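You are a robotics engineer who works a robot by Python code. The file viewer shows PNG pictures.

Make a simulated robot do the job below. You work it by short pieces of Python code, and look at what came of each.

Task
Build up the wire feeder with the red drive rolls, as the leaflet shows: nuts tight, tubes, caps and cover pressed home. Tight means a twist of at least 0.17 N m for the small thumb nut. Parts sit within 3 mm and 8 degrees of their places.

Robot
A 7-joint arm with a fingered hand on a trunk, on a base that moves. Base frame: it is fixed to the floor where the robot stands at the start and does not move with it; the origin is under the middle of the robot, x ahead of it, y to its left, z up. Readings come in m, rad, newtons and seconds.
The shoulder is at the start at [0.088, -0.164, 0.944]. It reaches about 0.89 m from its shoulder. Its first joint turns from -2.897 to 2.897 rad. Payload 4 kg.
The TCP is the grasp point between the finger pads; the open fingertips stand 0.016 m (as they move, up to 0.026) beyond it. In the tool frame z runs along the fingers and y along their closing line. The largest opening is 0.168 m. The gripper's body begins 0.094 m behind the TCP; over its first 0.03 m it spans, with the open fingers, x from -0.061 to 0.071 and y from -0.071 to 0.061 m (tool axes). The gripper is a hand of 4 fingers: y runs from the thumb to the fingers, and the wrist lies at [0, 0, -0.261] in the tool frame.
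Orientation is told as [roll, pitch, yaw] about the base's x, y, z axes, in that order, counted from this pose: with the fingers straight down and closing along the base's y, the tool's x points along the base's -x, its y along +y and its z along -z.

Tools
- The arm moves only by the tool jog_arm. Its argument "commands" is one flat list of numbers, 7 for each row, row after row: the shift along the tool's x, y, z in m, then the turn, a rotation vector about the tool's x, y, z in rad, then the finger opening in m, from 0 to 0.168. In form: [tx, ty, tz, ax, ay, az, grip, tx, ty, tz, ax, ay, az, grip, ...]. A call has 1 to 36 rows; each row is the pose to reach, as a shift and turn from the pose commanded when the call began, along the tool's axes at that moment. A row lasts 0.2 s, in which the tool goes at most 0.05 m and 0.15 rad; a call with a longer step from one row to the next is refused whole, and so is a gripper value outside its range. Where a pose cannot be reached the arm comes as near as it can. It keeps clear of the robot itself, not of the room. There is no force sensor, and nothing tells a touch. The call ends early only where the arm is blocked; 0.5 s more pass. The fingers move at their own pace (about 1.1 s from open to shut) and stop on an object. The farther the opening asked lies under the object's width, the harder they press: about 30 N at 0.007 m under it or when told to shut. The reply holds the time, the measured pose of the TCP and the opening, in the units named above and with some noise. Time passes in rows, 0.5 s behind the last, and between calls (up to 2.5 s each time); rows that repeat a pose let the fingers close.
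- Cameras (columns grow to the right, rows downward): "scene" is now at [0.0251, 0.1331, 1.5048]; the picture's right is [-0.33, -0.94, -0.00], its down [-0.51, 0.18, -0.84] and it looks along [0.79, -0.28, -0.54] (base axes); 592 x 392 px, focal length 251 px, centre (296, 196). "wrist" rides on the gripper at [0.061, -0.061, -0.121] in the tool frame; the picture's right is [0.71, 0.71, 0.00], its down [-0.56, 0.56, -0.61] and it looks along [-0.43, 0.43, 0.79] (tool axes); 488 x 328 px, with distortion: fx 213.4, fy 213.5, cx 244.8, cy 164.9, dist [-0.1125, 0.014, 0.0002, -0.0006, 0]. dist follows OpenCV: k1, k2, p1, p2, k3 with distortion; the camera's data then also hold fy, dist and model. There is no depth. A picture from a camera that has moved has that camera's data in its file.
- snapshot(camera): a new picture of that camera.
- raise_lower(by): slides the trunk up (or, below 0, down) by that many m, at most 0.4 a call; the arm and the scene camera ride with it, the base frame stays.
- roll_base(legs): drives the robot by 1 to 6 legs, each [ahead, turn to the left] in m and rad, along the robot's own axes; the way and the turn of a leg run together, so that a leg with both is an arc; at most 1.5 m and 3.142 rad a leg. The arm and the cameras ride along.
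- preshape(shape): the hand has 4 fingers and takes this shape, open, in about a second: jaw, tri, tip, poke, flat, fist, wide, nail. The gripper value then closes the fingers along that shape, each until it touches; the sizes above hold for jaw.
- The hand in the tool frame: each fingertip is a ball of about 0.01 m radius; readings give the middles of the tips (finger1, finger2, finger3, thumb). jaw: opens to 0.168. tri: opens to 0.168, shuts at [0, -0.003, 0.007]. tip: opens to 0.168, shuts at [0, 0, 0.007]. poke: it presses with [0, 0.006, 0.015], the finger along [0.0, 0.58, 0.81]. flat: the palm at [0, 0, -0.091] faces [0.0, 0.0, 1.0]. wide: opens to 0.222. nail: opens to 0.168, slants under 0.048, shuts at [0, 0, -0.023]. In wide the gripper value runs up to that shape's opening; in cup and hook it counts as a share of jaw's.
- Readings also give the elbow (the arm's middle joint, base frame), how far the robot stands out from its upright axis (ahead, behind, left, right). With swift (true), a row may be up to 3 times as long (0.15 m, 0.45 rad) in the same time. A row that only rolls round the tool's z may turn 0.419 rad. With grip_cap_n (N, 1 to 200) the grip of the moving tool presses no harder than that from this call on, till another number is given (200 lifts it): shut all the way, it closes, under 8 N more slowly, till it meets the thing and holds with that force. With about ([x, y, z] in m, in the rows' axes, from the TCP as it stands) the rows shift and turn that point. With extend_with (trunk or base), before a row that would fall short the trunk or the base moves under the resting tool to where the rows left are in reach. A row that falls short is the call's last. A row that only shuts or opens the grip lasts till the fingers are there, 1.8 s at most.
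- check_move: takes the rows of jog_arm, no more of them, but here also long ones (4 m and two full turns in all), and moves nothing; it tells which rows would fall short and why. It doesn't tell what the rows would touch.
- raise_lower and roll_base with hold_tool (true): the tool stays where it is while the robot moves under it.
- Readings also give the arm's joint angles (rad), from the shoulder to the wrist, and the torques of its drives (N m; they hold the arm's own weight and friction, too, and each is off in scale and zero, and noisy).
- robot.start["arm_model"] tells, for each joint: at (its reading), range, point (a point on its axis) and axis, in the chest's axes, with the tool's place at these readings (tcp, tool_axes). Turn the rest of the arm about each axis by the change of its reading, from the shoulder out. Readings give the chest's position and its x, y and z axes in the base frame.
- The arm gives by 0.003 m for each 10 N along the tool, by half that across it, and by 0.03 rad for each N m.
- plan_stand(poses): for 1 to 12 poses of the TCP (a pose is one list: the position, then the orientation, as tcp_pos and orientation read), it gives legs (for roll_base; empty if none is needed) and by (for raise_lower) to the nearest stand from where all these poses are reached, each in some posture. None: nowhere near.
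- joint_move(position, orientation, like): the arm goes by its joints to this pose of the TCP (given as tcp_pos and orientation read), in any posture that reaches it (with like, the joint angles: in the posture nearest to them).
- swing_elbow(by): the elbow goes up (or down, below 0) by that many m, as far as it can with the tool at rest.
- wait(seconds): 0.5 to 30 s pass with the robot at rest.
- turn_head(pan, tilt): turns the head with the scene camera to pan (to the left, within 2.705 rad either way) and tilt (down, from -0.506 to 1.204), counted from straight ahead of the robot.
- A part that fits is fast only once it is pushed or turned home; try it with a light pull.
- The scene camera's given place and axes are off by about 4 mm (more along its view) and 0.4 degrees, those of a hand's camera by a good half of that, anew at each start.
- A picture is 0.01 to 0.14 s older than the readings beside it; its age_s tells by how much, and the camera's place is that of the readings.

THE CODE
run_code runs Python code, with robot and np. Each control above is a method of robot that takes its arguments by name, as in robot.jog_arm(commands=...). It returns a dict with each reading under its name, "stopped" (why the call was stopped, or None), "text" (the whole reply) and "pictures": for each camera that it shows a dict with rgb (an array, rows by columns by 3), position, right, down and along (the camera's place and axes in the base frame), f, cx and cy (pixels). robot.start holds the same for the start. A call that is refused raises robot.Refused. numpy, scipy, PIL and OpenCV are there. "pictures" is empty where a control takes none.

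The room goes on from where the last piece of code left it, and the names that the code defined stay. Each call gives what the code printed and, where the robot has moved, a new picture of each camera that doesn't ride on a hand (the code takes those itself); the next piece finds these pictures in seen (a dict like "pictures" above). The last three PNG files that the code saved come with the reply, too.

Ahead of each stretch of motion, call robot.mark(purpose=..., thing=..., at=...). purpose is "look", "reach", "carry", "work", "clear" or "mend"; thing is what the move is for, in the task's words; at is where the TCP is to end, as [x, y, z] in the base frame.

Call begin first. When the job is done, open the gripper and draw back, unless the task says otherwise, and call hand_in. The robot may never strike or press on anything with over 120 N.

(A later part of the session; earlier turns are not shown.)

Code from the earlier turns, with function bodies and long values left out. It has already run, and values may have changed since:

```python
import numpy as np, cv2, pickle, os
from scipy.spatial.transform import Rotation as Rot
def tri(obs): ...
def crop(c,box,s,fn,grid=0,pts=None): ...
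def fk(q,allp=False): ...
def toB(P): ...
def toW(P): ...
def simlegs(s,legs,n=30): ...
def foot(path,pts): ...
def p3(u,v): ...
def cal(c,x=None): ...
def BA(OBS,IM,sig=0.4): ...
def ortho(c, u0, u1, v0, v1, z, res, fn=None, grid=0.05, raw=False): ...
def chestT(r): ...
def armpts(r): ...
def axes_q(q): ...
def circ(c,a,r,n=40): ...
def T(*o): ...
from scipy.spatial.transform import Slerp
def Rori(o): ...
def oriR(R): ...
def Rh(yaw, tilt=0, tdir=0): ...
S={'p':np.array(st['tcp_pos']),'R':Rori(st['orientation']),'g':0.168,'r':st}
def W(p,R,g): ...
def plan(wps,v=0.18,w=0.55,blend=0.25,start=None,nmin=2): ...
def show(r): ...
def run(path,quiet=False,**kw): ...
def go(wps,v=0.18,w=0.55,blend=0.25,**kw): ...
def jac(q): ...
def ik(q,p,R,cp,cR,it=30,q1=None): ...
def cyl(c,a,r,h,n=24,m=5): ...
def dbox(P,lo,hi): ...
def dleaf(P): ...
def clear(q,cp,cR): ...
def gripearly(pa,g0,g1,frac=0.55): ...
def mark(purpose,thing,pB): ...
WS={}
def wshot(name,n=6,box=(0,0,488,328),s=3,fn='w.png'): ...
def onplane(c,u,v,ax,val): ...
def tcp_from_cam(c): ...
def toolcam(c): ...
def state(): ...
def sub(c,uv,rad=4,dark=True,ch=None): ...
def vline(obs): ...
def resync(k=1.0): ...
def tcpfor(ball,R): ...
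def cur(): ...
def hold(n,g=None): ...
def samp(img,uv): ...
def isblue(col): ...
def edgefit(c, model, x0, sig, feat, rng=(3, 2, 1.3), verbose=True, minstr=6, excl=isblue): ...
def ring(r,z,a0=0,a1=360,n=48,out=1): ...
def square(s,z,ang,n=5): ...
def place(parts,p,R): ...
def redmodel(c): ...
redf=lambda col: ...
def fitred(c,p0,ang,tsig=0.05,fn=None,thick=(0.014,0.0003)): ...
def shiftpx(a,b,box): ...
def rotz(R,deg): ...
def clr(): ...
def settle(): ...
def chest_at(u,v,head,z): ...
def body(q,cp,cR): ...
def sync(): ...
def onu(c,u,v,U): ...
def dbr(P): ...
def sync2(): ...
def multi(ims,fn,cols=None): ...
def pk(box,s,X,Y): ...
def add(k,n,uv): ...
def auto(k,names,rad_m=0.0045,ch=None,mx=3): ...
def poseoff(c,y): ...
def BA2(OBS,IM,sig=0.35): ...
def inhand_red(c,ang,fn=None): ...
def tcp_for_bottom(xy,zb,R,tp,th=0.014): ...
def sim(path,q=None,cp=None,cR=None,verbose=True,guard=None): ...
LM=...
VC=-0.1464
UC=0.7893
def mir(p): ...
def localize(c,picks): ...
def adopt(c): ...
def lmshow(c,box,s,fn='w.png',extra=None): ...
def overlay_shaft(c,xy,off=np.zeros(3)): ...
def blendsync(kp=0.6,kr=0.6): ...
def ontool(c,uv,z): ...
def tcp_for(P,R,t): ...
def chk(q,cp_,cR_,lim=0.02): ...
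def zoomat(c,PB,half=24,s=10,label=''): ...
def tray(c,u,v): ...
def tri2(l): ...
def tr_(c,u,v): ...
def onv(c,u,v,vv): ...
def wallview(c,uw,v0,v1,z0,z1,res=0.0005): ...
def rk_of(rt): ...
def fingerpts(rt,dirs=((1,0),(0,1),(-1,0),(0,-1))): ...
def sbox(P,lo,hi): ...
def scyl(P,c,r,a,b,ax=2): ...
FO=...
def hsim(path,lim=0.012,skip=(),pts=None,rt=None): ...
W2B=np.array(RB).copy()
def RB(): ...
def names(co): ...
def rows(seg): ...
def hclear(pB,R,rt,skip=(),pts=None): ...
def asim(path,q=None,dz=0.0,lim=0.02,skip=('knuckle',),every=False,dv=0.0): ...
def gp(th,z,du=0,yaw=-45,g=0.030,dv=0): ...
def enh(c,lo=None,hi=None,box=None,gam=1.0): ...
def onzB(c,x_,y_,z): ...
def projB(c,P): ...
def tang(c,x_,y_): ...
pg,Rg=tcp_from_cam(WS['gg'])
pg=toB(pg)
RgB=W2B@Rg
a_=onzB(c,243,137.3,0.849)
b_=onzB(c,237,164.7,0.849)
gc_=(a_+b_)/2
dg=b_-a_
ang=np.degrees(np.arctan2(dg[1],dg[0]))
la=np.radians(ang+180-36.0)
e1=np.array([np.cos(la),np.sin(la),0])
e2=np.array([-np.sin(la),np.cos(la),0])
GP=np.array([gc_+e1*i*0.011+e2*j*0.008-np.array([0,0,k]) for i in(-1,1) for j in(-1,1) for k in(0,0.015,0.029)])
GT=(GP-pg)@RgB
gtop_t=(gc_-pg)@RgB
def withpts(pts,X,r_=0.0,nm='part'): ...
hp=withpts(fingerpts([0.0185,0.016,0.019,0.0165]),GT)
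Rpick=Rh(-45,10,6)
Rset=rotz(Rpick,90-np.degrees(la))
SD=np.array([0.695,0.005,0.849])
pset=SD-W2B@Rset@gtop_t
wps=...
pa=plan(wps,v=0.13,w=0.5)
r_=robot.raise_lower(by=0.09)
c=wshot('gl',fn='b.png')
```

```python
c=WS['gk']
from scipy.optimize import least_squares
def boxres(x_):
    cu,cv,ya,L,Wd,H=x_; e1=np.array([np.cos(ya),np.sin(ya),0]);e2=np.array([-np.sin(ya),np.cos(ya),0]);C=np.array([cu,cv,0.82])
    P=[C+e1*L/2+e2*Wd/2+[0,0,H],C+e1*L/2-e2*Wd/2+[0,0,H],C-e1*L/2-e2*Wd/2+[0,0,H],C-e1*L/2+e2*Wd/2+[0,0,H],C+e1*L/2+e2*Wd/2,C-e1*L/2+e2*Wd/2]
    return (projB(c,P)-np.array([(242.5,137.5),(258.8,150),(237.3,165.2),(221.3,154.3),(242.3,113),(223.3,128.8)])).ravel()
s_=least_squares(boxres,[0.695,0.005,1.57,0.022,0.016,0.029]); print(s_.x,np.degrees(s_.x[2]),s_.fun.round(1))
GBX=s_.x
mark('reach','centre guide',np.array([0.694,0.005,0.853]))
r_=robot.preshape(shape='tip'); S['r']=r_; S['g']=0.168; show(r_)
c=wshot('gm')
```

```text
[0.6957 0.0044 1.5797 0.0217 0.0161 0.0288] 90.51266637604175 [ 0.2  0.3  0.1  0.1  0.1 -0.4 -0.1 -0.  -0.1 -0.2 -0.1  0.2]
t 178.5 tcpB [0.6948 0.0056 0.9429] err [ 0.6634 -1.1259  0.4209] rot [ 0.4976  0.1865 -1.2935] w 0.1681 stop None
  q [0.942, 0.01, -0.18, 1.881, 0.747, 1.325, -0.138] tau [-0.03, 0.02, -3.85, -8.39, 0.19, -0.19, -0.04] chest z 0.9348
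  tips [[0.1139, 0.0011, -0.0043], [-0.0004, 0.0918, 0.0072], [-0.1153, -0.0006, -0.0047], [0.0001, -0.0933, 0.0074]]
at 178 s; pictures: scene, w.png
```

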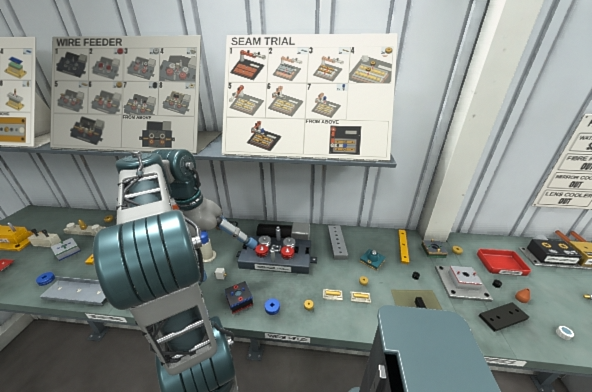

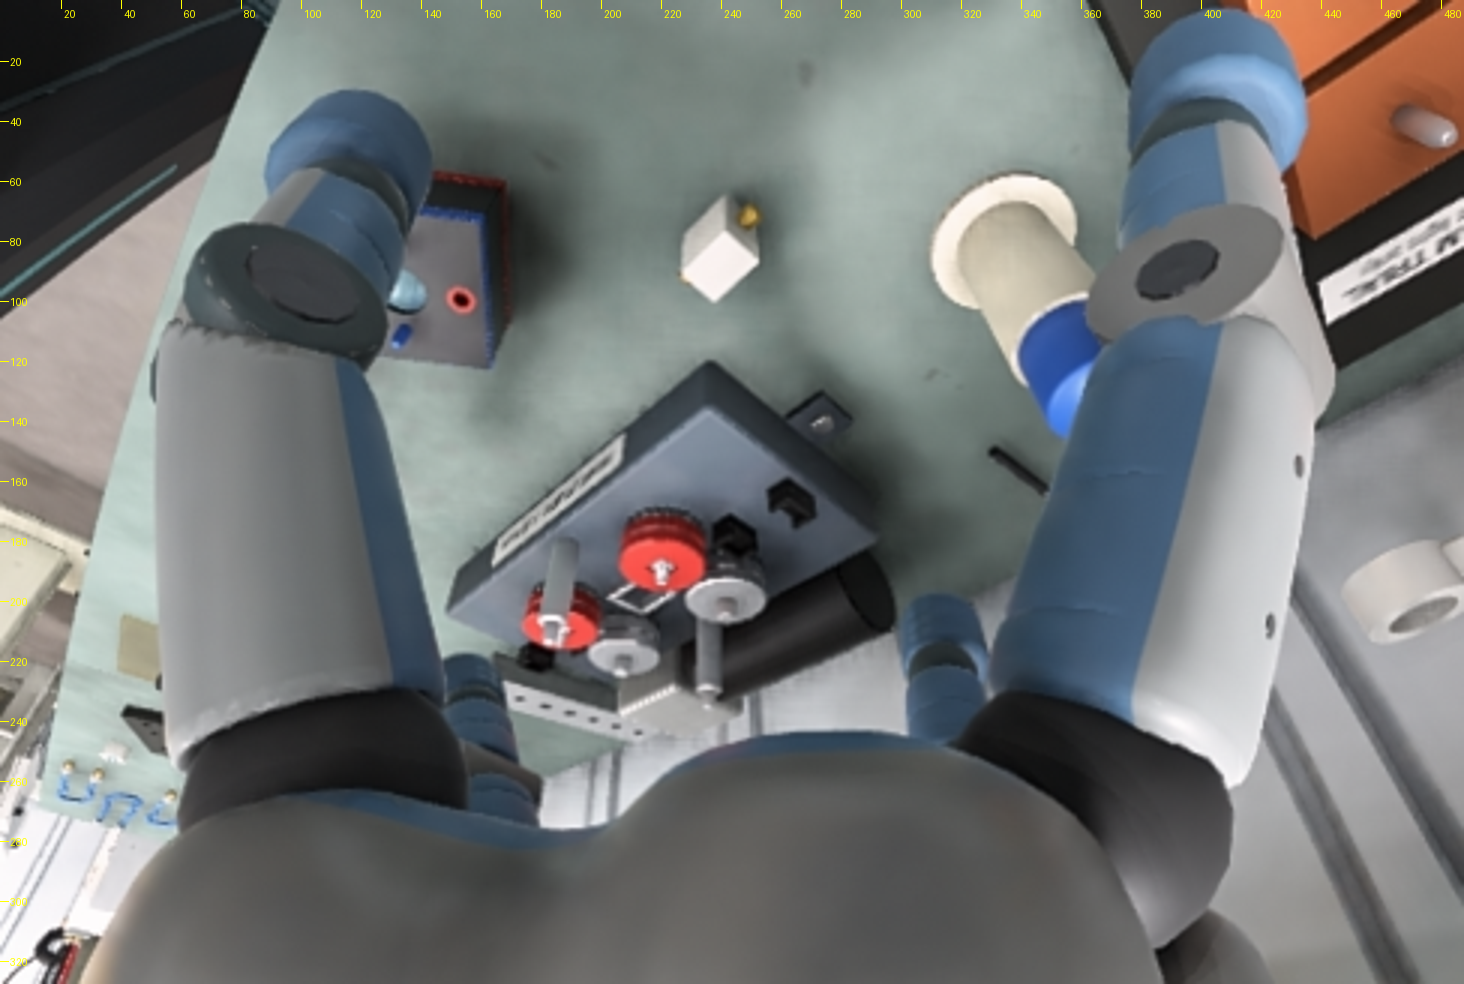

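```python
def tippts(rt,spare=(0.120,-0.006)):
    P,Rr,N=fingerpts(rt,dirs=((0,1),(0,-1)))
    X=[]
    for sx in (1,-1):
        for t in np.linspace(0,1,20):
            q=np.array(spare)*(1-t)+np.array([0.045,-0.105])*t; X.append([sx*q[0],0,q[1]])
    return withpts((P,Rr,N),np.array(X),0.0105,'spare')
def hsimt(path,lim=0.012,skip=(),X=None):
    best={};prev=(S['p'],S['R'],S['g'])
    for n,w in enumerate(path):
        for t in (0.5,1):
            p_=prev[0]*(1-t)+w[0]*t; R_=Slerp([0,1],Rot.from_matrix([prev[1],w[1]]))(t).as_matrix()
            pts_=tippts(max(prev[2]/2+0.0095,0.0145))
            if X is not None: pts_=withpts(pts_,X)
            for k,(d,nm) in hclear(toB(p_),R_,0,skip,pts_).items():
                if k not in best or d<best[k][0]: best[k]=(d,nm,n)
        prev=w
    print({k:v for k,v in best.items() if v[0]<lim})
Rq=Rh(0.5,10,0)
pq=np.array([0.6957-0.0012,0.0044+0.0008,0.851])
p0=cur()
wps=[W(np.array([0.692,0.005,0.925]),Rh(-50,10,-20),0.07),W(np.array([0.692,0.005,0.895]),Rh(-12,10,0),0.04),W(pq+[-0.001,0,0.02],Rq,0.036),W(pq+[0,0,0.004],Rq,0.036)]
pa=plan(wps,v=0.12,w=0.6)
hsimt(pa,lim=0.02);asim(pa)
print([round(w[2],3) for w in pa])
run(pa+[pa[-1]])
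state()
c=wshot('gn')
```

```text
{'bench': (0.0096, 'spare', 16), 'torch': (0.016, 'f0d0.0', 4)}
n 17 q [ 1.21 -0.21 -0.27  2.26  0.17  0.99 -1.17] e 0.0 {}
[np.float64(0.167), np.float64(0.158), np.float64(0.141), np.float64(0.125), np.float64(0.108), np.float64(0.092), np.float64(0.077), np.float64(0.067), np.float64(0.061), np.float64(0.056), np.float64(0.051), np.float64(0.046), np.float64(0.041), np.float64(0.038), np.float64(0.036), np.float64(0.036), 0.036]
t 182.3 tcpB [0.694  0.0051 0.8552] err [-0.472  -0.0675  0.2   ] rot [-3.3901 -2.4982 -3.9665] w 0.035 stop None
  q [1.211, -0.209, -0.269, 2.272, 0.173, 0.983, -1.166] tau [0.33, 0.12, -3.42, -8.37, 0.09, -0.2, -0.02] chest z 0.9365
  tips [[0.1244, 0.0001, -0.0136], [-0.0007, 0.0267, 0.0067], [-0.124, 0.0003, -0.0129], [-0.0002, -0.0277, 0.0069]]
settled [0.6939 0.0053 0.8535] err mm [-0.5997  0.1271 -1.5269] rot mrad [-1.1131 -1.0735 -1.0107]
at 182 s; pictures: scene, w.png
```

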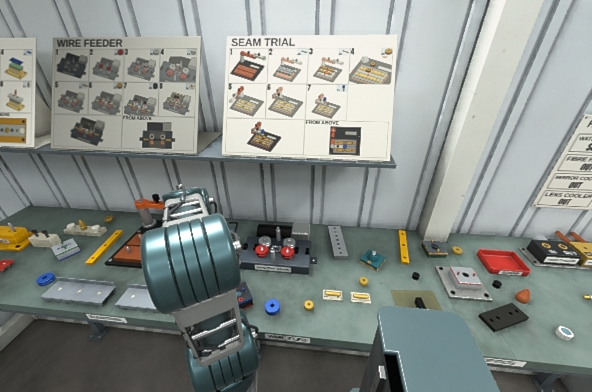

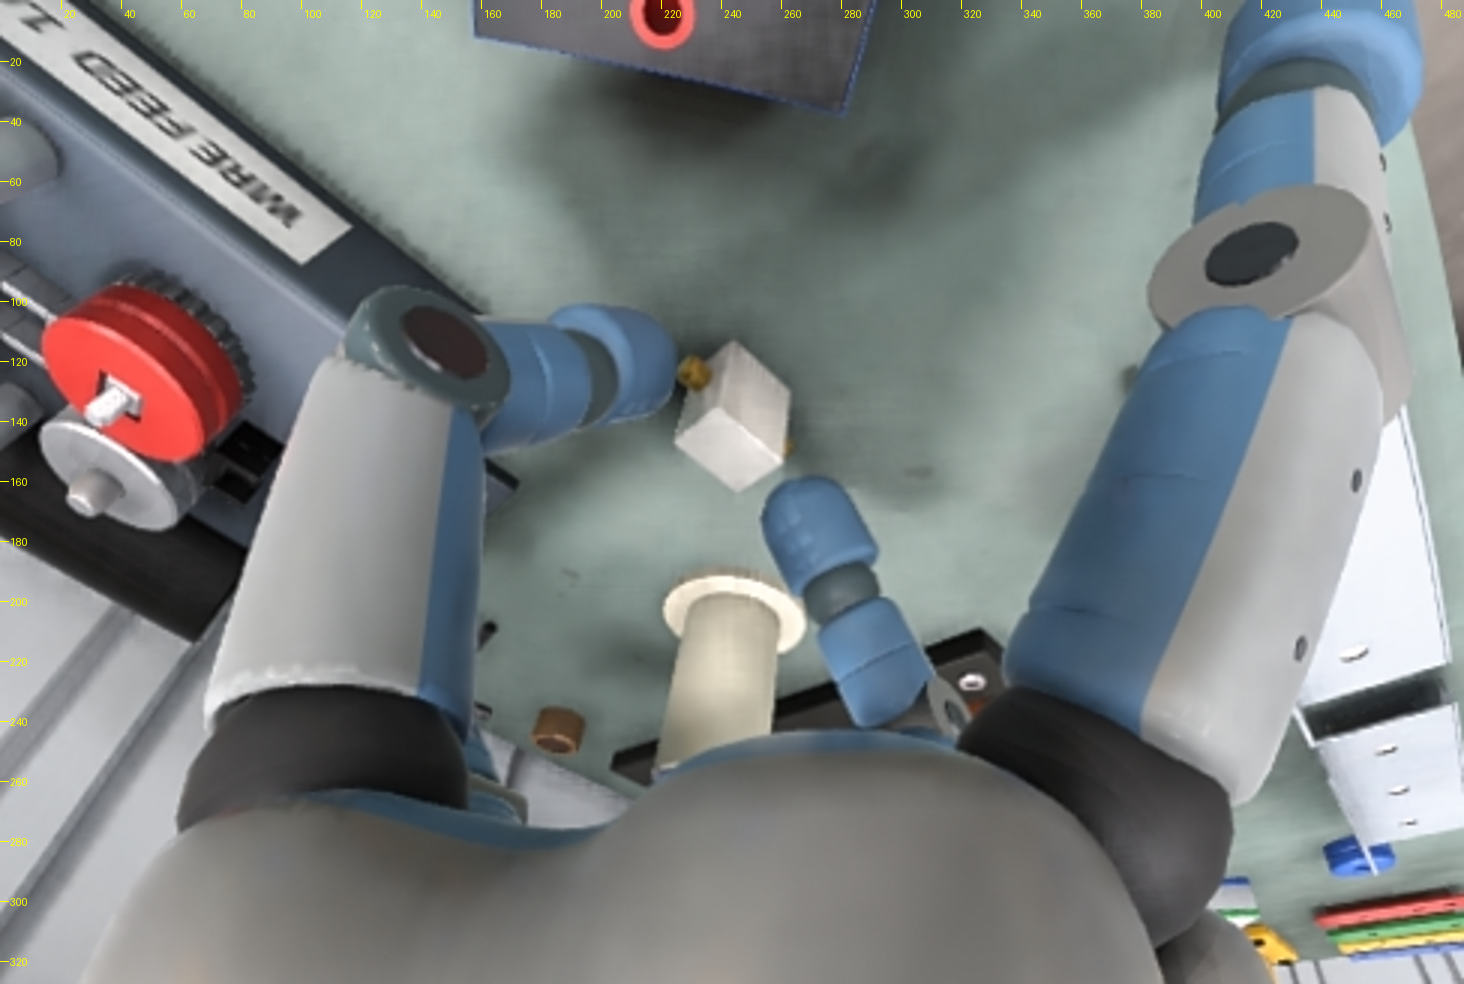

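```python
c=WS['gn']; crop(c,(205,100,280,175),16,'a.png',5)
```

```text
at 182 s; pictures: a.png
```

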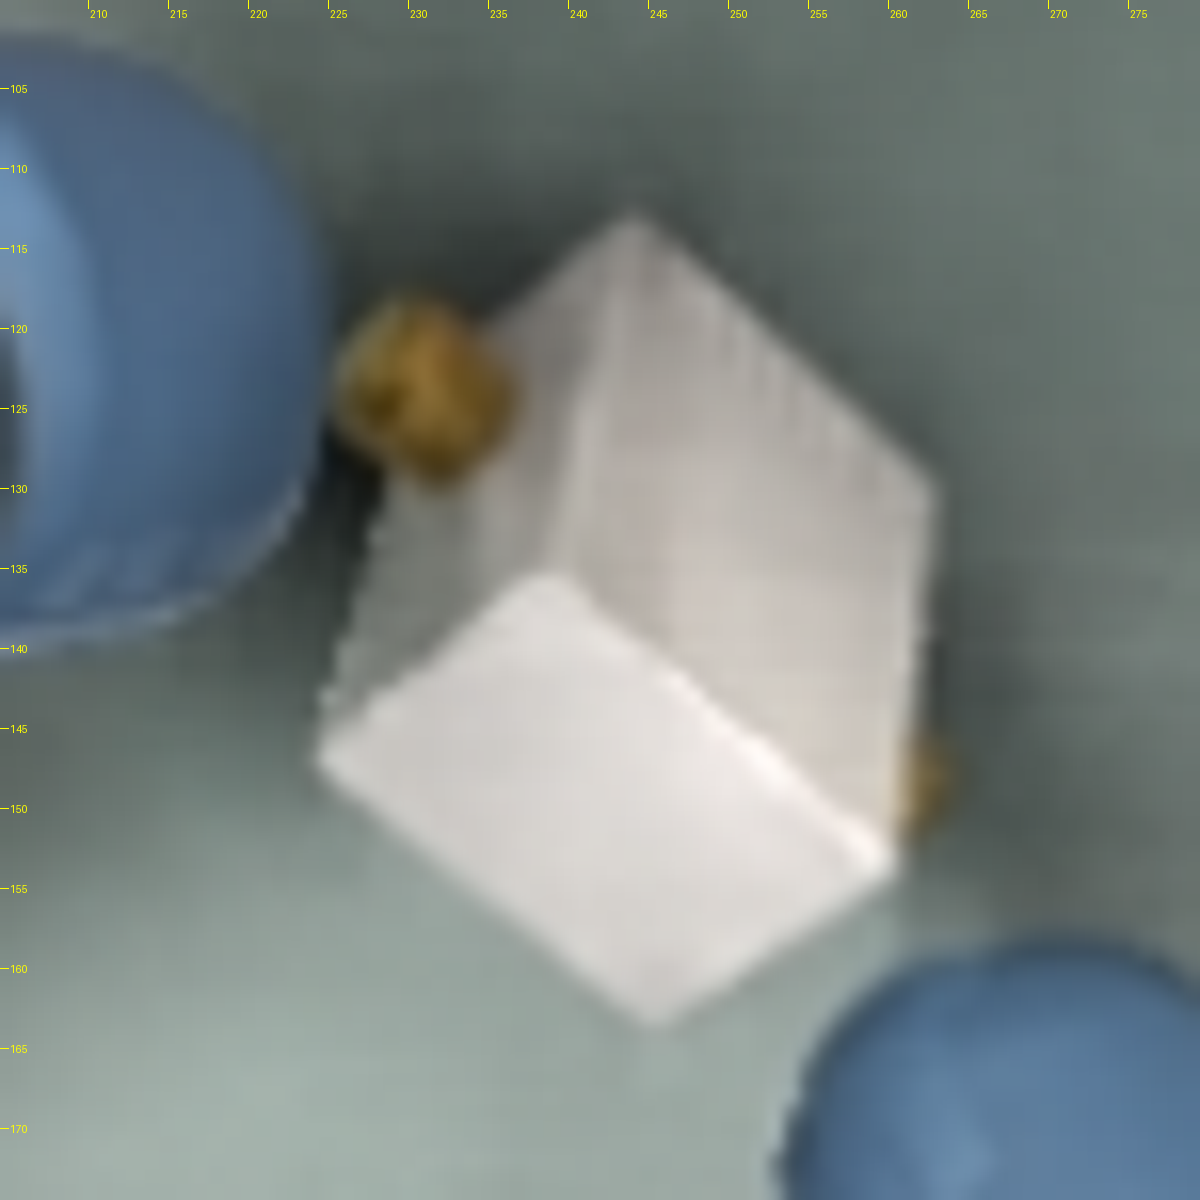

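```python
def gcorners(C,Rm,L=0.022,Wd=0.016,H=0.029):
    e1,e2,e3=Rm[:,1],-Rm[:,0],Rm[:,2]   # long(v), front(-u), up ; C = centre of the foot
    return np.array([C-e1*L/2+e2*Wd/2+e3*H, C+e1*L/2+e2*Wd/2+e3*H, C+e1*L/2-e2*Wd/2+e3*H, C-e1*L/2-e2*Wd/2+e3*H, C-e1*L/2+e2*Wd/2, C+e1*L/2+e2*Wd/2, C-e1*L/2-e2*Wd/2, C+e1*L/2-e2*Wd/2])
px=np.array([(238.8,134.8),(260.6,154),(245.3,164),(223.8,147.2),(244,112.4),(263.2,129.8)])
f_=lambda x_:(projB(c,gcorners(x_[:3],Rot.from_rotvec([0,0,x_[3]]).as_matrix())[:6])-px).ravel()
s_=least_squares(lambda y:f_(np.r_[y[:2],0.82,y[2]]),[0.695,0.005,0]); print(s_.x,np.degrees(s_.x[2]),s_.fun.round(1))
s2=least_squares(f_,[0.695,0.005,0.82,0]); print(s2.x,s2.fun.round(1))
pt,Rt=tcp_from_cam(c); pt=toB(pt); print(pt,cur())
for tp in c['r']['fingertips']: print(pt+W2B@Rt@np.array(tp))
o=toB(np.array(cal(c)['position']))
for x_,y_ in [(233,125),(228,123.3)]:
    d=onzB(c,x_,y_,0.8)-o; print('nozzle',o+d*(s_.x[0]-o[0])/d[0])
```

```text
[0.6942 0.0061 0.0193] 1.1059383148828514 [-0.3  0.2  0.4  0.1  0.1  0.2 -0.5 -0.3  0.1 -0.2  0.3  0.3]
[0.6951 0.0068 0.8185 0.0214] [-0.3  0.2  0.2 -0.1  0.1 -0.1 -0.3 -0.4  0.   0.1  0.2  0.4]
[0.6939 0.0053 0.8535] [0.6945 0.0052 0.855 ]
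[0.569  0.0045 0.8451]
[0.6956 0.032  0.8469]
[0.8137 0.0066 0.8878]
[ 0.6955 -0.0224  0.8468]
nozzle [ 0.6942 -0.0067  0.8319]
nozzle [ 0.6942 -0.0111  0.8346]
at 182 s; pictures: none, as the robot has not moved
```

```python
Rq=Rh(1.1,10,0)
p1=cur()+[-0.0008,0.0015,-0.0032]
run([W(p1,Rq,.036),W(p1,Rq,0.0),W(p1,Rq,0.0)],grip_cap_n=8)
c=wshot('go',box=(195,95,285,175),s=12,fn='a.png')
mark('carry','centre guide',np.array([UC,VC,0.895]))
run([W(p1+[0,0,0.004],Rq,0),W(p1+[0,0,0.012],Rq,0)])
c=wshot('gp',box=(195,95,285,175),s=12,fn='b.png')
```

```text
t 184.2 tcpB [0.694  0.0064 0.8539] err [ 0.2884 -0.2528  2.1   ] rot [ 0.4215 -2.4928 -4.9274] w 0.0182 stop None
  q [1.21, -0.211, -0.264, 2.276, 0.168, 0.974, -1.166] tau [0.0, 0.0, -3.53, -8.62, 0.23, -0.22, -0.04] chest z 0.9365
  tips [[0.1093, -0.0005, -0.0009], [-0.0001, 0.0183, 0.0061], [-0.1091, -0.0004, -0.0006], [-0.0005, -0.0175, 0.0055]]
t 185.1 tcpB [0.6943 0.0066 0.8641] err [ 0.6106 -0.091   0.3   ] rot [ 2.3904 -2.4593 -4.5777] w 0.0182 stop None
  q [1.21, -0.211, -0.279, 2.246, 0.18, 1.018, -1.18] tau [-0.54, -0.12, -3.27, -8.83, 0.33, -0.14, -0.02] chest z 0.9365
  tips [[0.0987, 0.0004, 0.0047], [-0.0001, 0.0183, 0.0061], [-0.0993, -0.0003, 0.0048], [-0.0005, -0.0175, 0.0055]]
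at 185 s; pictures: scene, a.png, b.png
```

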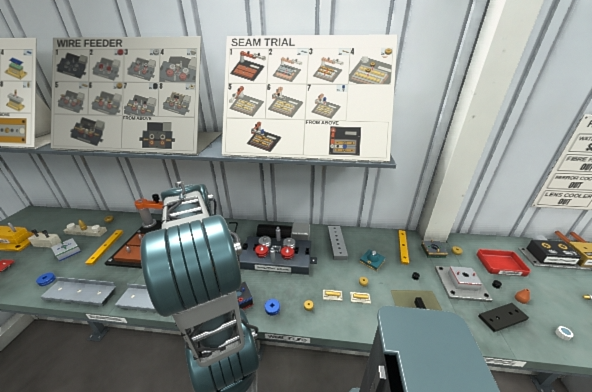

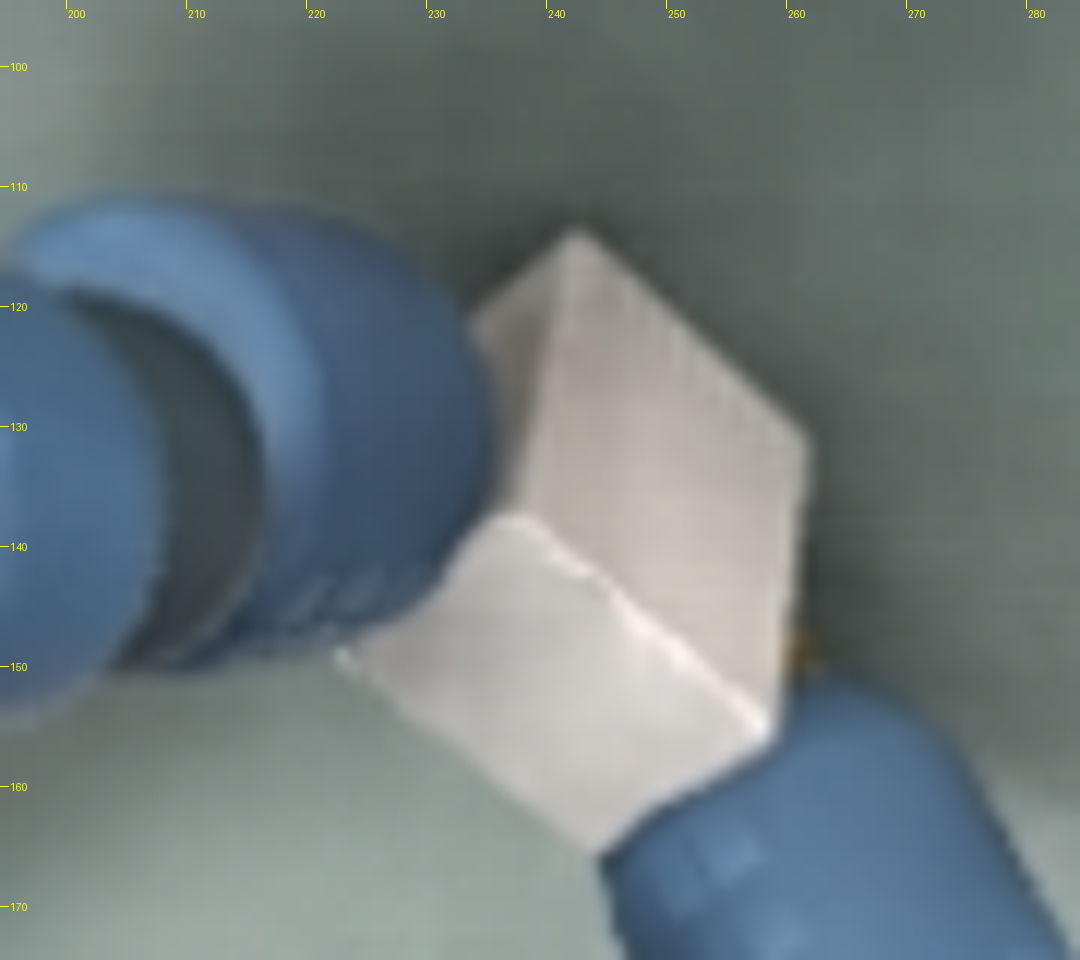

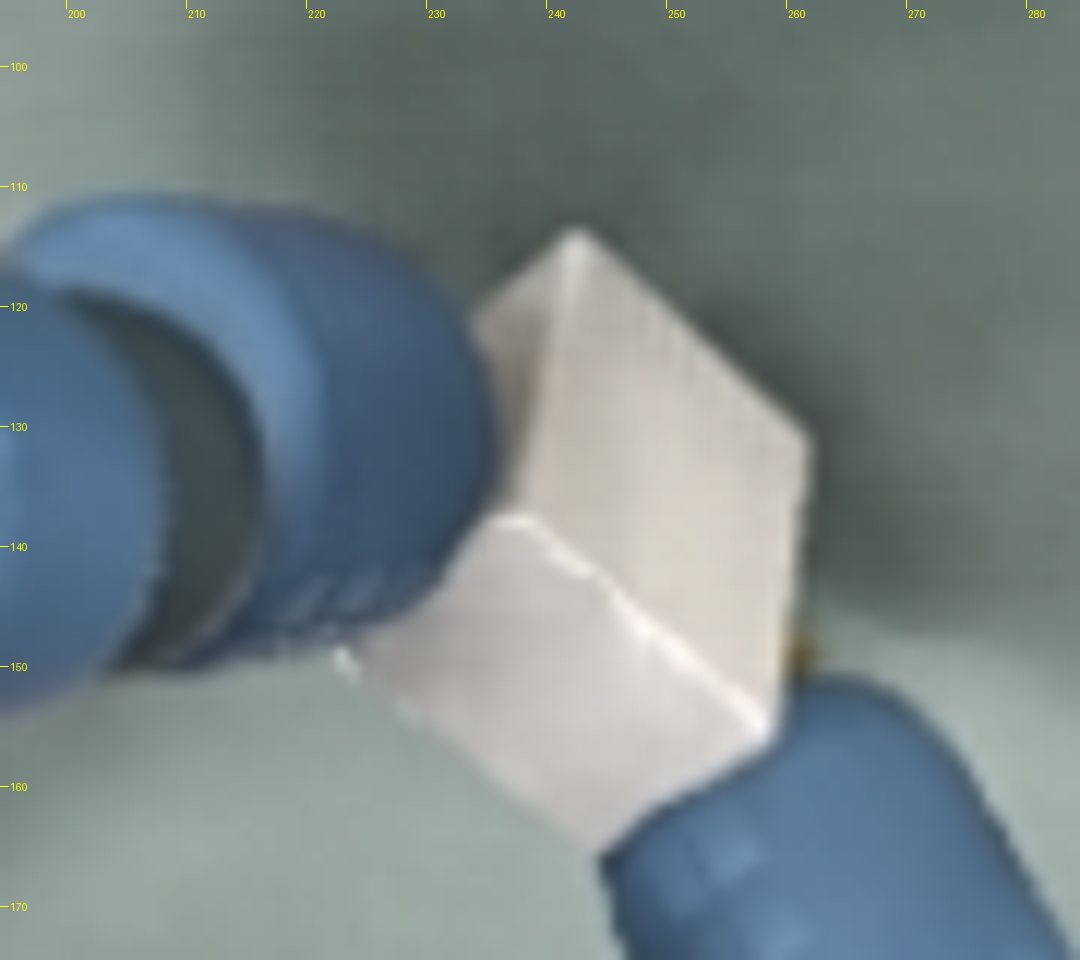

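```python
c=WS['go']
px=np.array([(236.8,136.8),(259,156.5),(244.3,166),(222,149),(242.5,113.3),(262.3,130.8)])
f_=lambda x_:(projB(c,gcorners(x_[:3],Rot.from_rotvec([0,0,x_[3]]).as_matrix())[:6])-px).ravel()
s_=least_squares(lambda y:f_(np.r_[y[:2],0.82,y[2]]),[0.695,0.005,0]); print(s_.x,np.degrees(s_.x[2]),s_.fun.round(1))
s2=least_squares(f_,[0.695,0.005,0.82,0]); print(s2.x,s2.fun.round(1))
pt,Rt=tcp_from_cam(c); pt=toB(pt); RtB=W2B@Rt; print(pt)
foot=0.5*(np.r_[s_.x[:2],0.82]+s2.x[:3]); foot_t=(foot-pt)@RtB; Rg_t=RtB.T@Rot.from_rotvec([0,0,s_.x[2]]).as_matrix()
print('foot in tool',foot_t, 'alt',(np.r_[s_.x[:2],0.82]-pt)@RtB,(s2.x[:3]-pt)@RtB)
GT=(gcorners(foot,Rot.from_rotvec([0,0,s_.x[2]]).as_matrix())-pt)@RtB
Rpl=rotz(S['R'],-np.degrees(s_.x[2]))
def tcp_foot(F,R_): return np.array(F)-W2B@R_@foot_t
pp=tcp_foot([UC,VC,0.868],Rpl); print(pp)
def tippts2(rt=0.018): return tippts(rt,(0.094,0.007))
wps=[W(np.array([0.71,-0.015,0.915]),Rh(0.5,13,0),0),W(np.array([0.772,-0.085,0.935]),Rh(0,15,0),0),W(pp+[-0.001,0.004,0.024],Rh(0,12,0),0),W(pp,Rpl,0)]
pa=plan(wps,v=0.14)
for sp in ((0.094,0.007),(0.124,-0.013)): hsim(pa,pts=withpts(tippts(0.018,sp),GT),lim=0.015)
asim(pa);
```

```text
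[0.6961 0.0067 0.036 ] 2.061950118872274 [-0.1  0.1  0.6 -0.8 -0.2 -0.1 -0.3 -0.2  0.   0.4  0.   0.7]
[0.6957 0.0064 0.8207 0.035 ] [-0.2  0.   0.7 -0.7 -0.2  0.  -0.5 -0.2  0.   0.3  0.1  0.6]
[0.6947 0.0061 0.8522]
foot in tool [0.0044 0.0006 0.0316] alt [0.0042 0.0007 0.032 ] [0.0046 0.0004 0.0312]
[ 0.7882 -0.1468  0.8999]
{'deck': (0.012, 'part', 11), 'bench': (0.0108, 'spare', 0), 'rFL': (0.0089, 'part', 10), 'rFR': (0.0102, 'f1d0.0', 11), 'rRL': (0.0093, 'part', 10), 'rRR': (0.0103, 'f1d0.0', 11)}
{'deck': (0.012, 'part', 11), 'bench': (0.0128, 'part', 0), 'rFL': (0.0089, 'part', 10), 'rFR': (0.0102, 'f1d0.0', 11), 'rRL': (0.0093, 'part', 10), 'rRR': (0.0103, 'f1d0.0', 11)}
n 12 q [ 1.57 -0.1  -0.1   1.95  0.05  1.12 -1.51] e 0.0 {'shelf/j6': (0.0115, 11), 'leaf/j6': (0.0115, 11), 'shelf/neck': (0.0154, 9), 'leaf/neck': (0.015, 9)}
at 185 s; pictures: none, as the robot has not moved
```

```python
run(pa+[pa[-1]])
state()
c=wshot('gq',n=8)
lmshow(c,(190,80,300,180),12,'a.png')
```

```text
t 187.9 tcpB [ 0.7877 -0.1483  0.9015] err [-0.476  -1.4248  1.6331] rot [ 0.3521 -1.5061 -2.9398] w 0.0182 stop None
  q [1.555, -0.077, -0.106, 1.951, 0.052, 1.121, -1.513] tau [-0.12, 0.12, -4.84, -8.6, 0.12, -0.35, -0.06] chest z 0.9365
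  tips [[0.0987, 0.0004, 0.0047], [-0.0001, 0.0183, 0.0061], [-0.0993, -0.0003, 0.0048], [-0.0005, -0.0175, 0.0055]]
settled [ 0.7881 -0.148   0.9012] err mm [-0.1056 -1.1199  1.3494] rot mrad [ 0.2187 -1.9579 -2.5421]
at 188 s; pictures: scene, w.png, a.png
```

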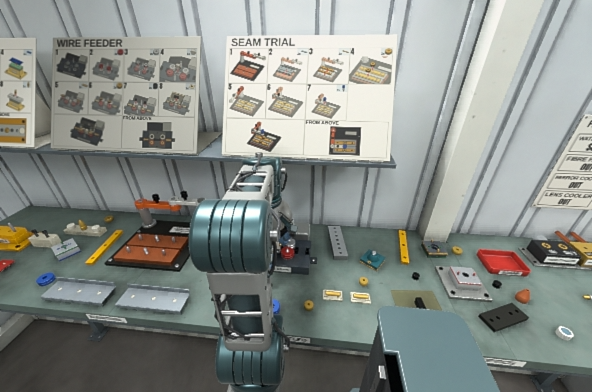

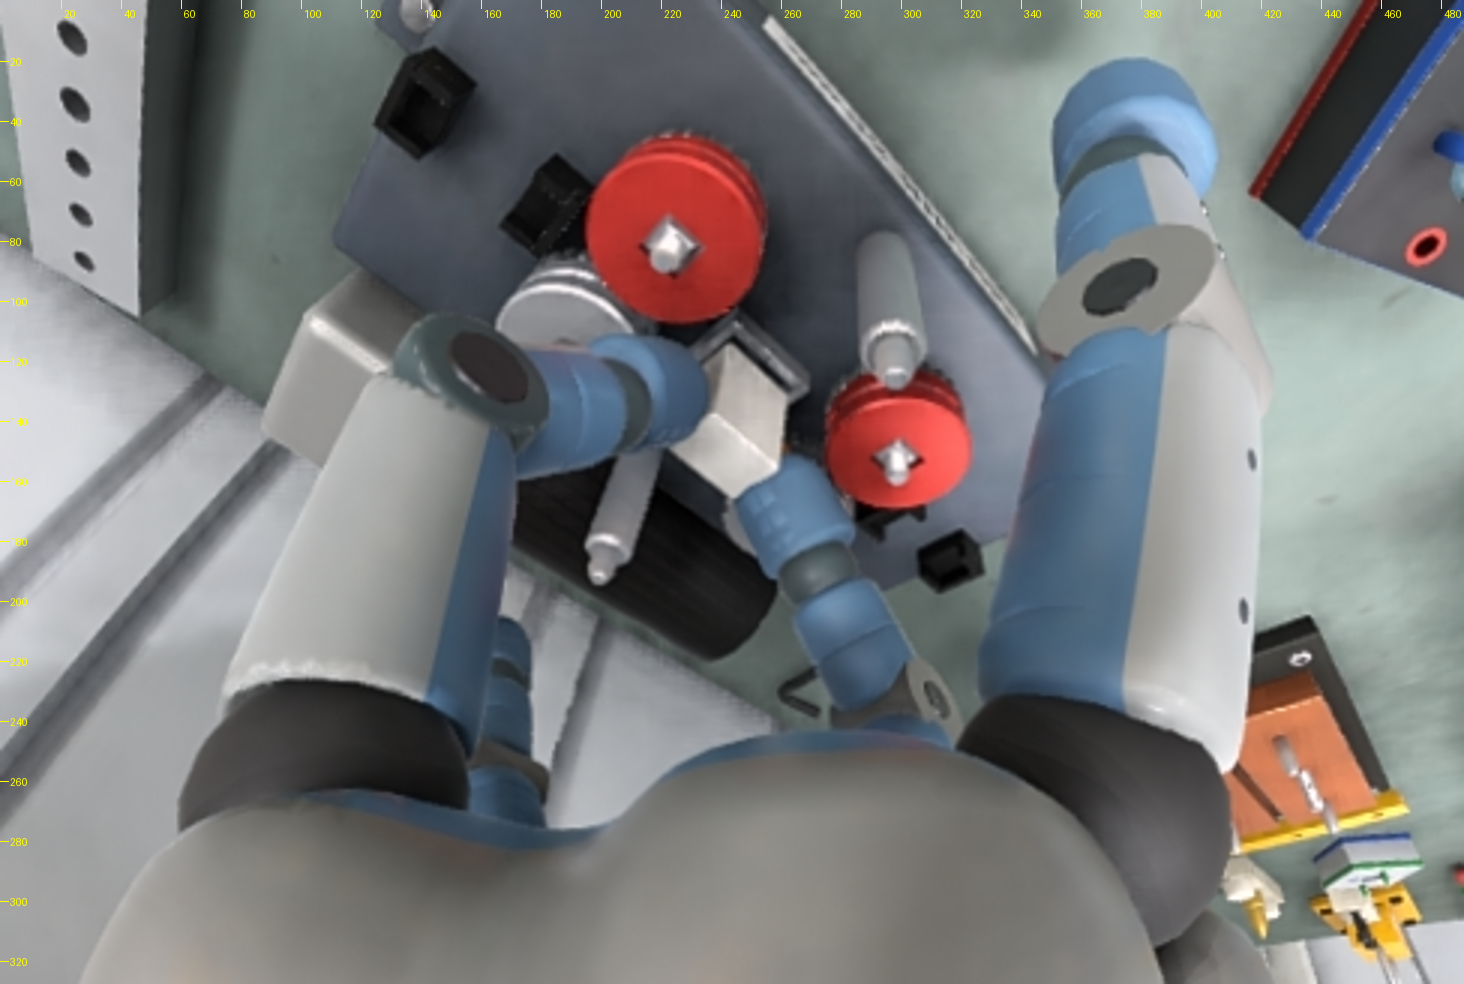

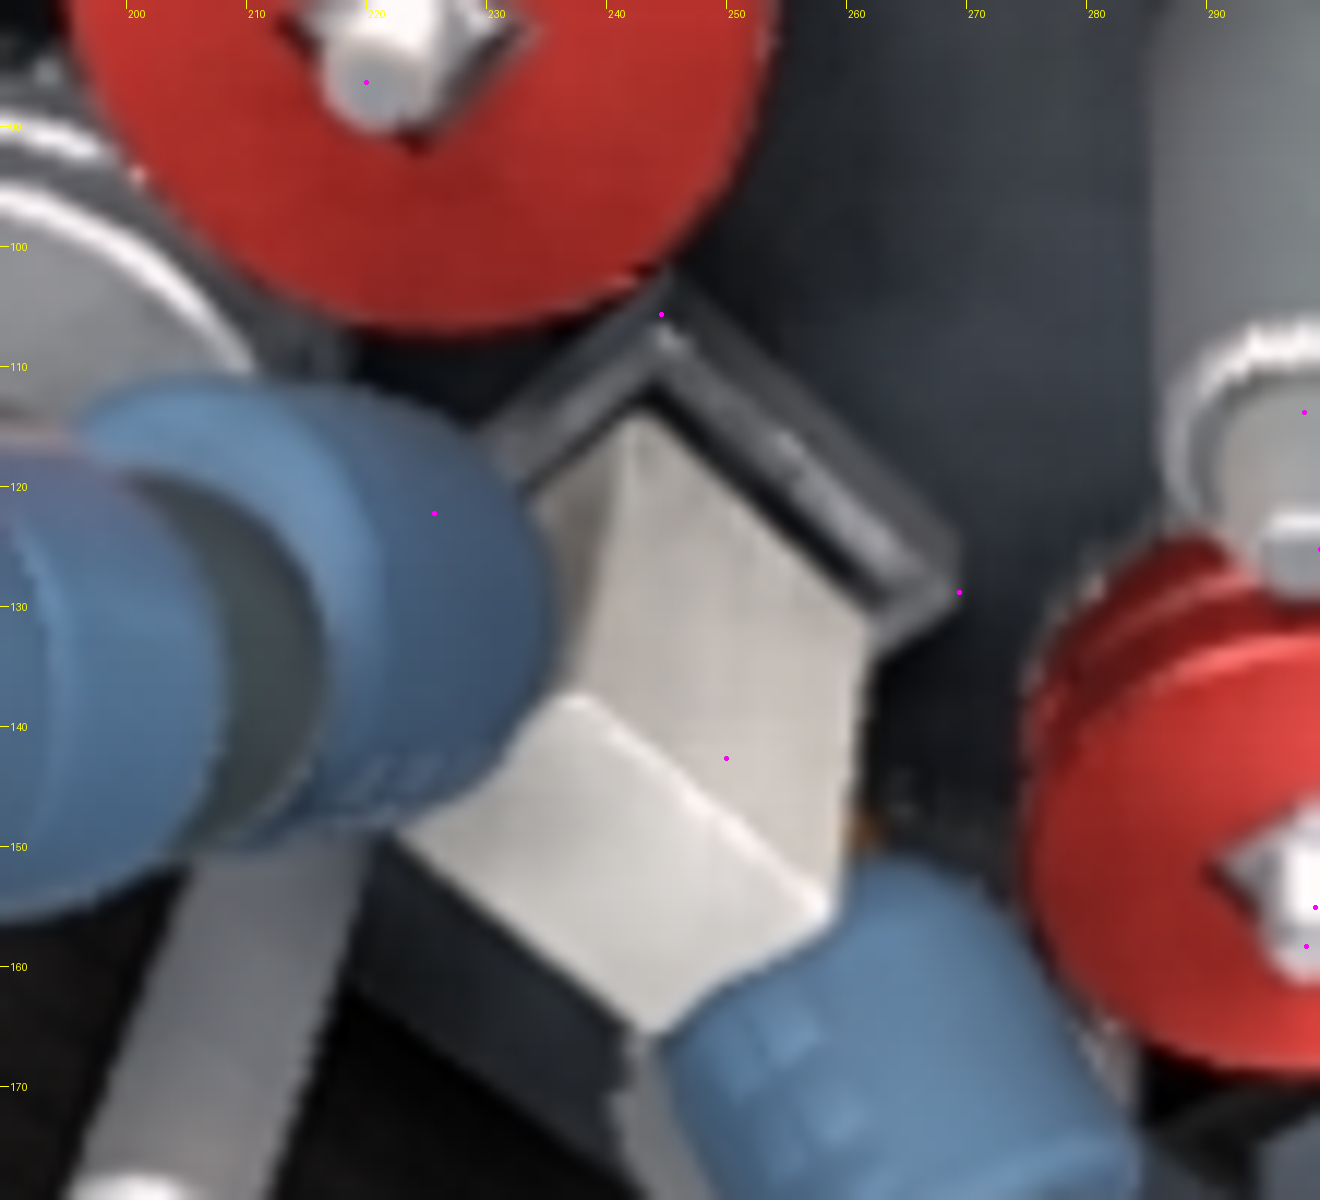

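```python
c=WS['gq']
pt,Rt=tcp_from_cam(c); pt=toB(pt); RtB=W2B@Rt
Gc=pt+GT@RtB.T; print('foot',pt+RtB@foot_t); print(Gc[4:6],projB(c,Gc[:6]))
for nm,p_ in {'inFR':(244,110.3),'inFL':(264.6,128.7),'outFR':(244.6,106),'outFL':(269.6,128.8)}.items(): print(nm,onzB(c,*p_,0.864))
for nm,p_ in {'bFR':(242.5,113.3),'bFL':(262.3,130.8)}.items(): print(nm,onzB(c,*p_,Gc[4,2]))
print('stud',onzB(c,220.7,86.8,0.8839),LM['studR'])
crop(enh(c,20,170),(225,95,280,140),22,'a.png',5,pts=projB(c,np.vstack([Gc[4:6],[[0.7893+a,VC+b,0.864] for a in(-.0085,) for b in (-.0115,.0115)]])))
```

```text
foot [ 0.7893 -0.1475  0.8694]
[[ 0.7813 -0.1585  0.8694]
 [ 0.7812 -0.1365  0.8694]] [[236.648  136.8429]
 [259.6127 155.7827]
 [244.1214 165.9464]
 [221.6168 148.7818]
 [242.5277 113.66  ]
 [262.3826 131.454 ]]
inFR [ 0.7811 -0.1581  0.864 ]
inFL [ 0.7809 -0.1348  0.864 ]
outFR [ 0.778  -0.1604  0.864 ]
outFL [ 0.7778 -0.132   0.864 ]
bFR [ 0.7811 -0.1588  0.8694]
bFL [ 0.7809 -0.137   0.8694]
stud [ 0.7694 -0.1861  0.8839] [ 0.7694 -0.1866  0.8839]
at 188 s; pictures: a.png
```

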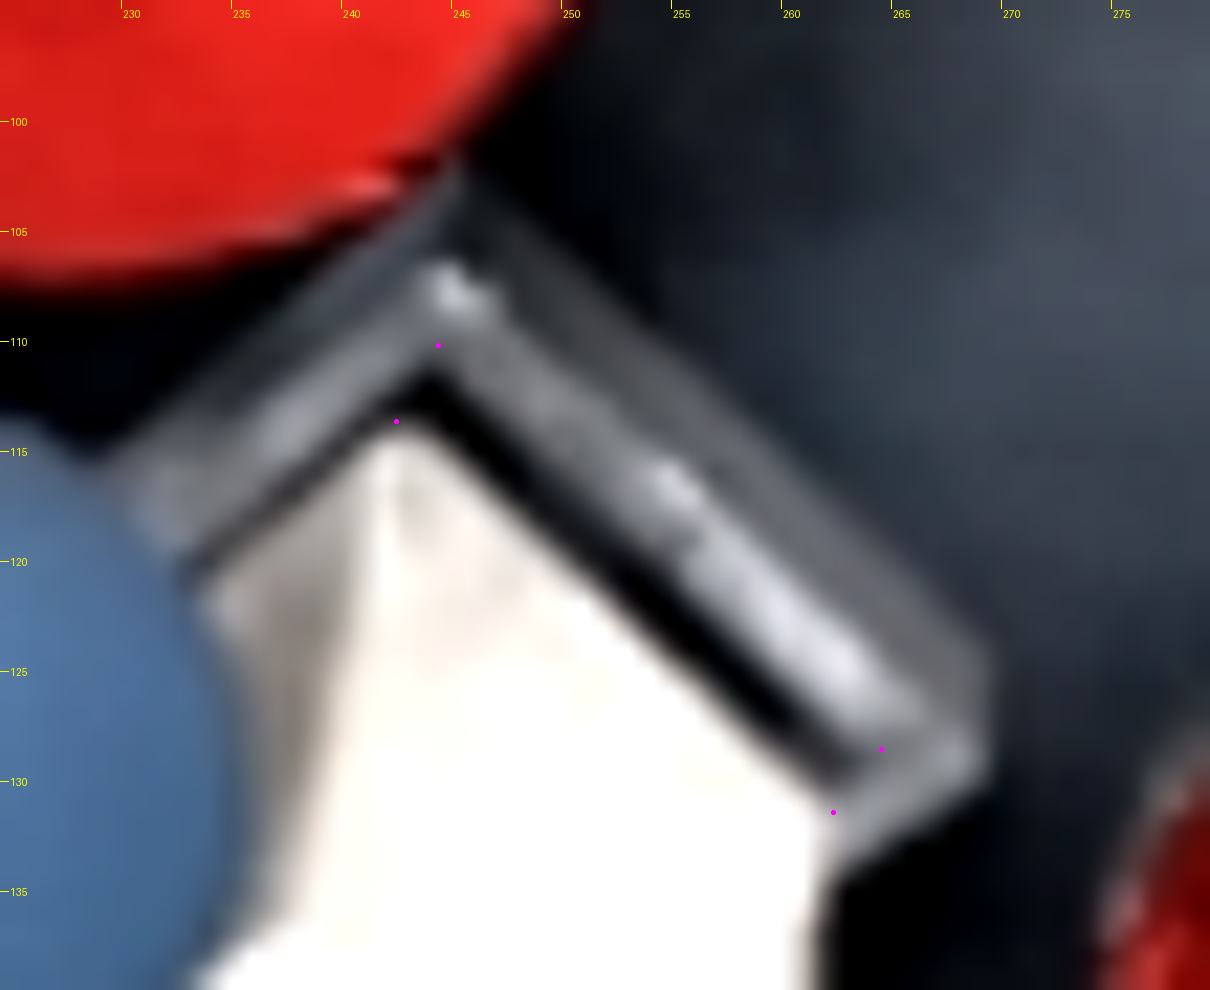

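```python
p1=cur()+[0.0004,0.0014,-0.0044]
run([W(p1+[0,0,0.002],Rpl,0),W(p1,Rpl,0),W(p1,Rpl,0)])
c=wshot('gr',n=8,box=(225,95,280,140),s=22,fn='w.png')
pt,Rt=tcp_from_cam(c); pt=toB(pt); RtB=W2B@Rt
Gc=pt+GT@RtB.T; print('foot',pt+RtB@foot_t)
crop(enh(c,20,200),(225,95,280,140),22,'w.png',5,pts=projB(c,np.vstack([Gc[4:6],[[0.7893+a,VC+b,0.864] for a in(-.0085,) for b in (-.0115,.0115)]])))
```

```text
t 188.6 tcpB [ 0.7895 -0.146   0.8975] err [ 0.9183 -0.5268  2.0331] rot [-1.617  -1.4707 -3.2885] w 0.0182 stop None
  q [1.552, -0.079, -0.099, 1.96, 0.054, 1.107, -1.508] tau [-0.51, -0.06, -5.18, -8.64, 0.14, -0.37, -0.02] chest z 0.9365
  tips [[0.0987, 0.0004, 0.0047], [-0.0001, 0.0183, 0.0061], [-0.0993, -0.0003, 0.0048], [-0.0005, -0.0175, 0.0055]]
foot [ 0.7896 -0.145   0.8634]
at 189 s; pictures: scene, w.png
```

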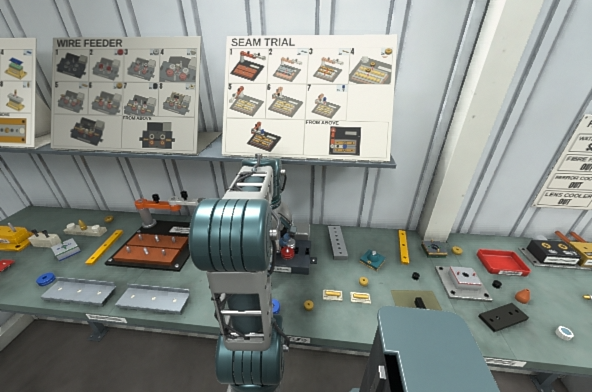

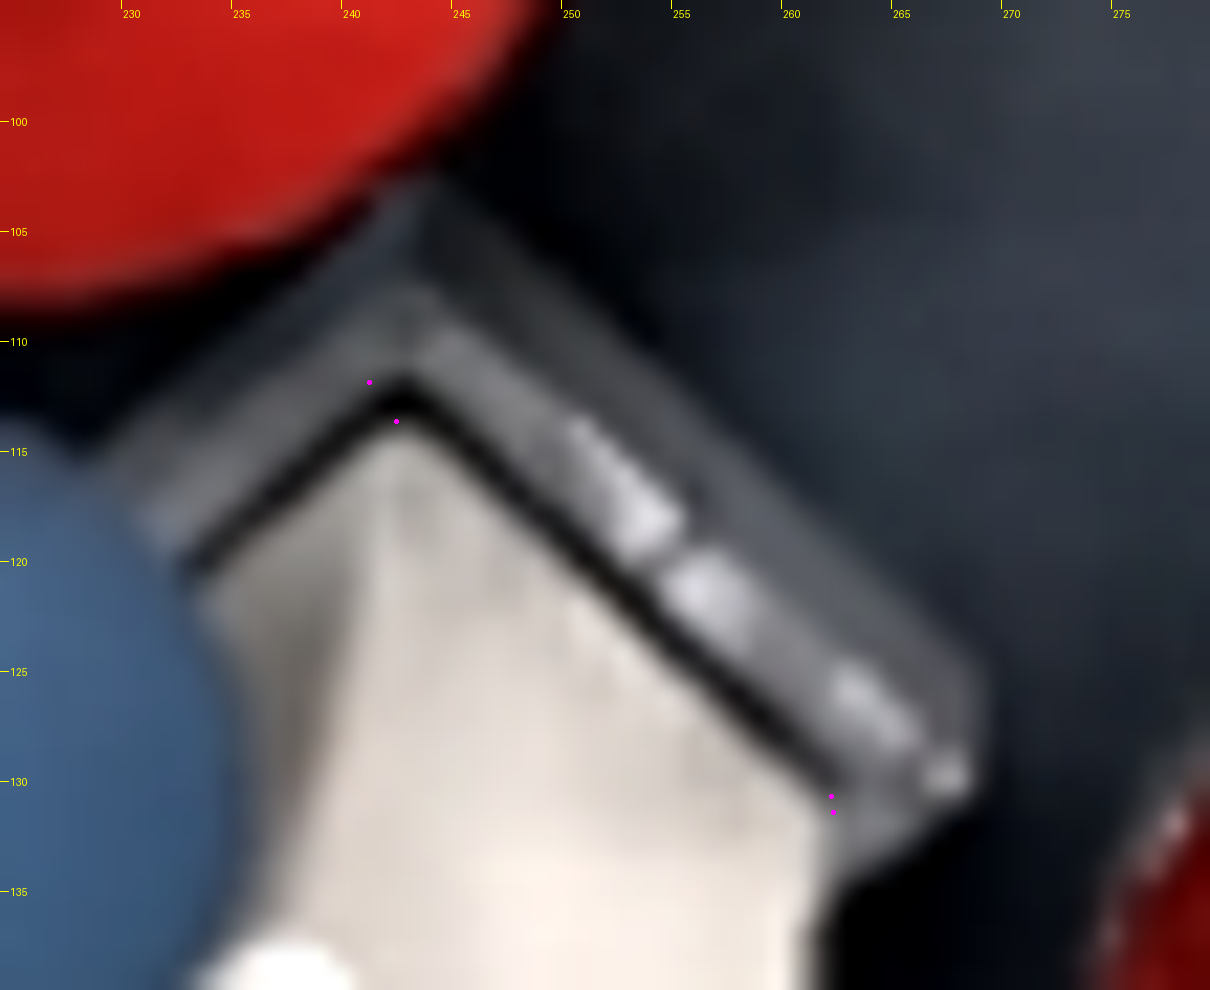

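```python
p1=cur()
run([W(p1+[0,0,-0.002],Rpl,0),W(p1+[0,0,-0.0045],Rpl,0),W(p1+[0,0,-0.007],Rpl,0)])
c=wshot('gs',n=6,box=(195,85,295,175),s=12,fn='w.png')
```

```text
t 189.5 tcpB [ 0.7896 -0.1466  0.8897] err [ 1.0435 -1.1468  1.2331] rot [ 0.3521 -1.5061 -2.9398] w 0.0182 stop None
  q [1.553, -0.077, -0.094, 1.981, 0.049, 1.079, -1.506] tau [-0.29, 0.11, -5.01, -8.63, 0.28, -0.34, -0.03] chest z 0.9365
  tips [[0.0987, 0.0004, 0.0047], [-0.0001, 0.0183, 0.0061], [-0.0993, -0.0003, 0.0048], [-0.0005, -0.0175, 0.0055]]
at 190 s; pictures: scene, w.png
```

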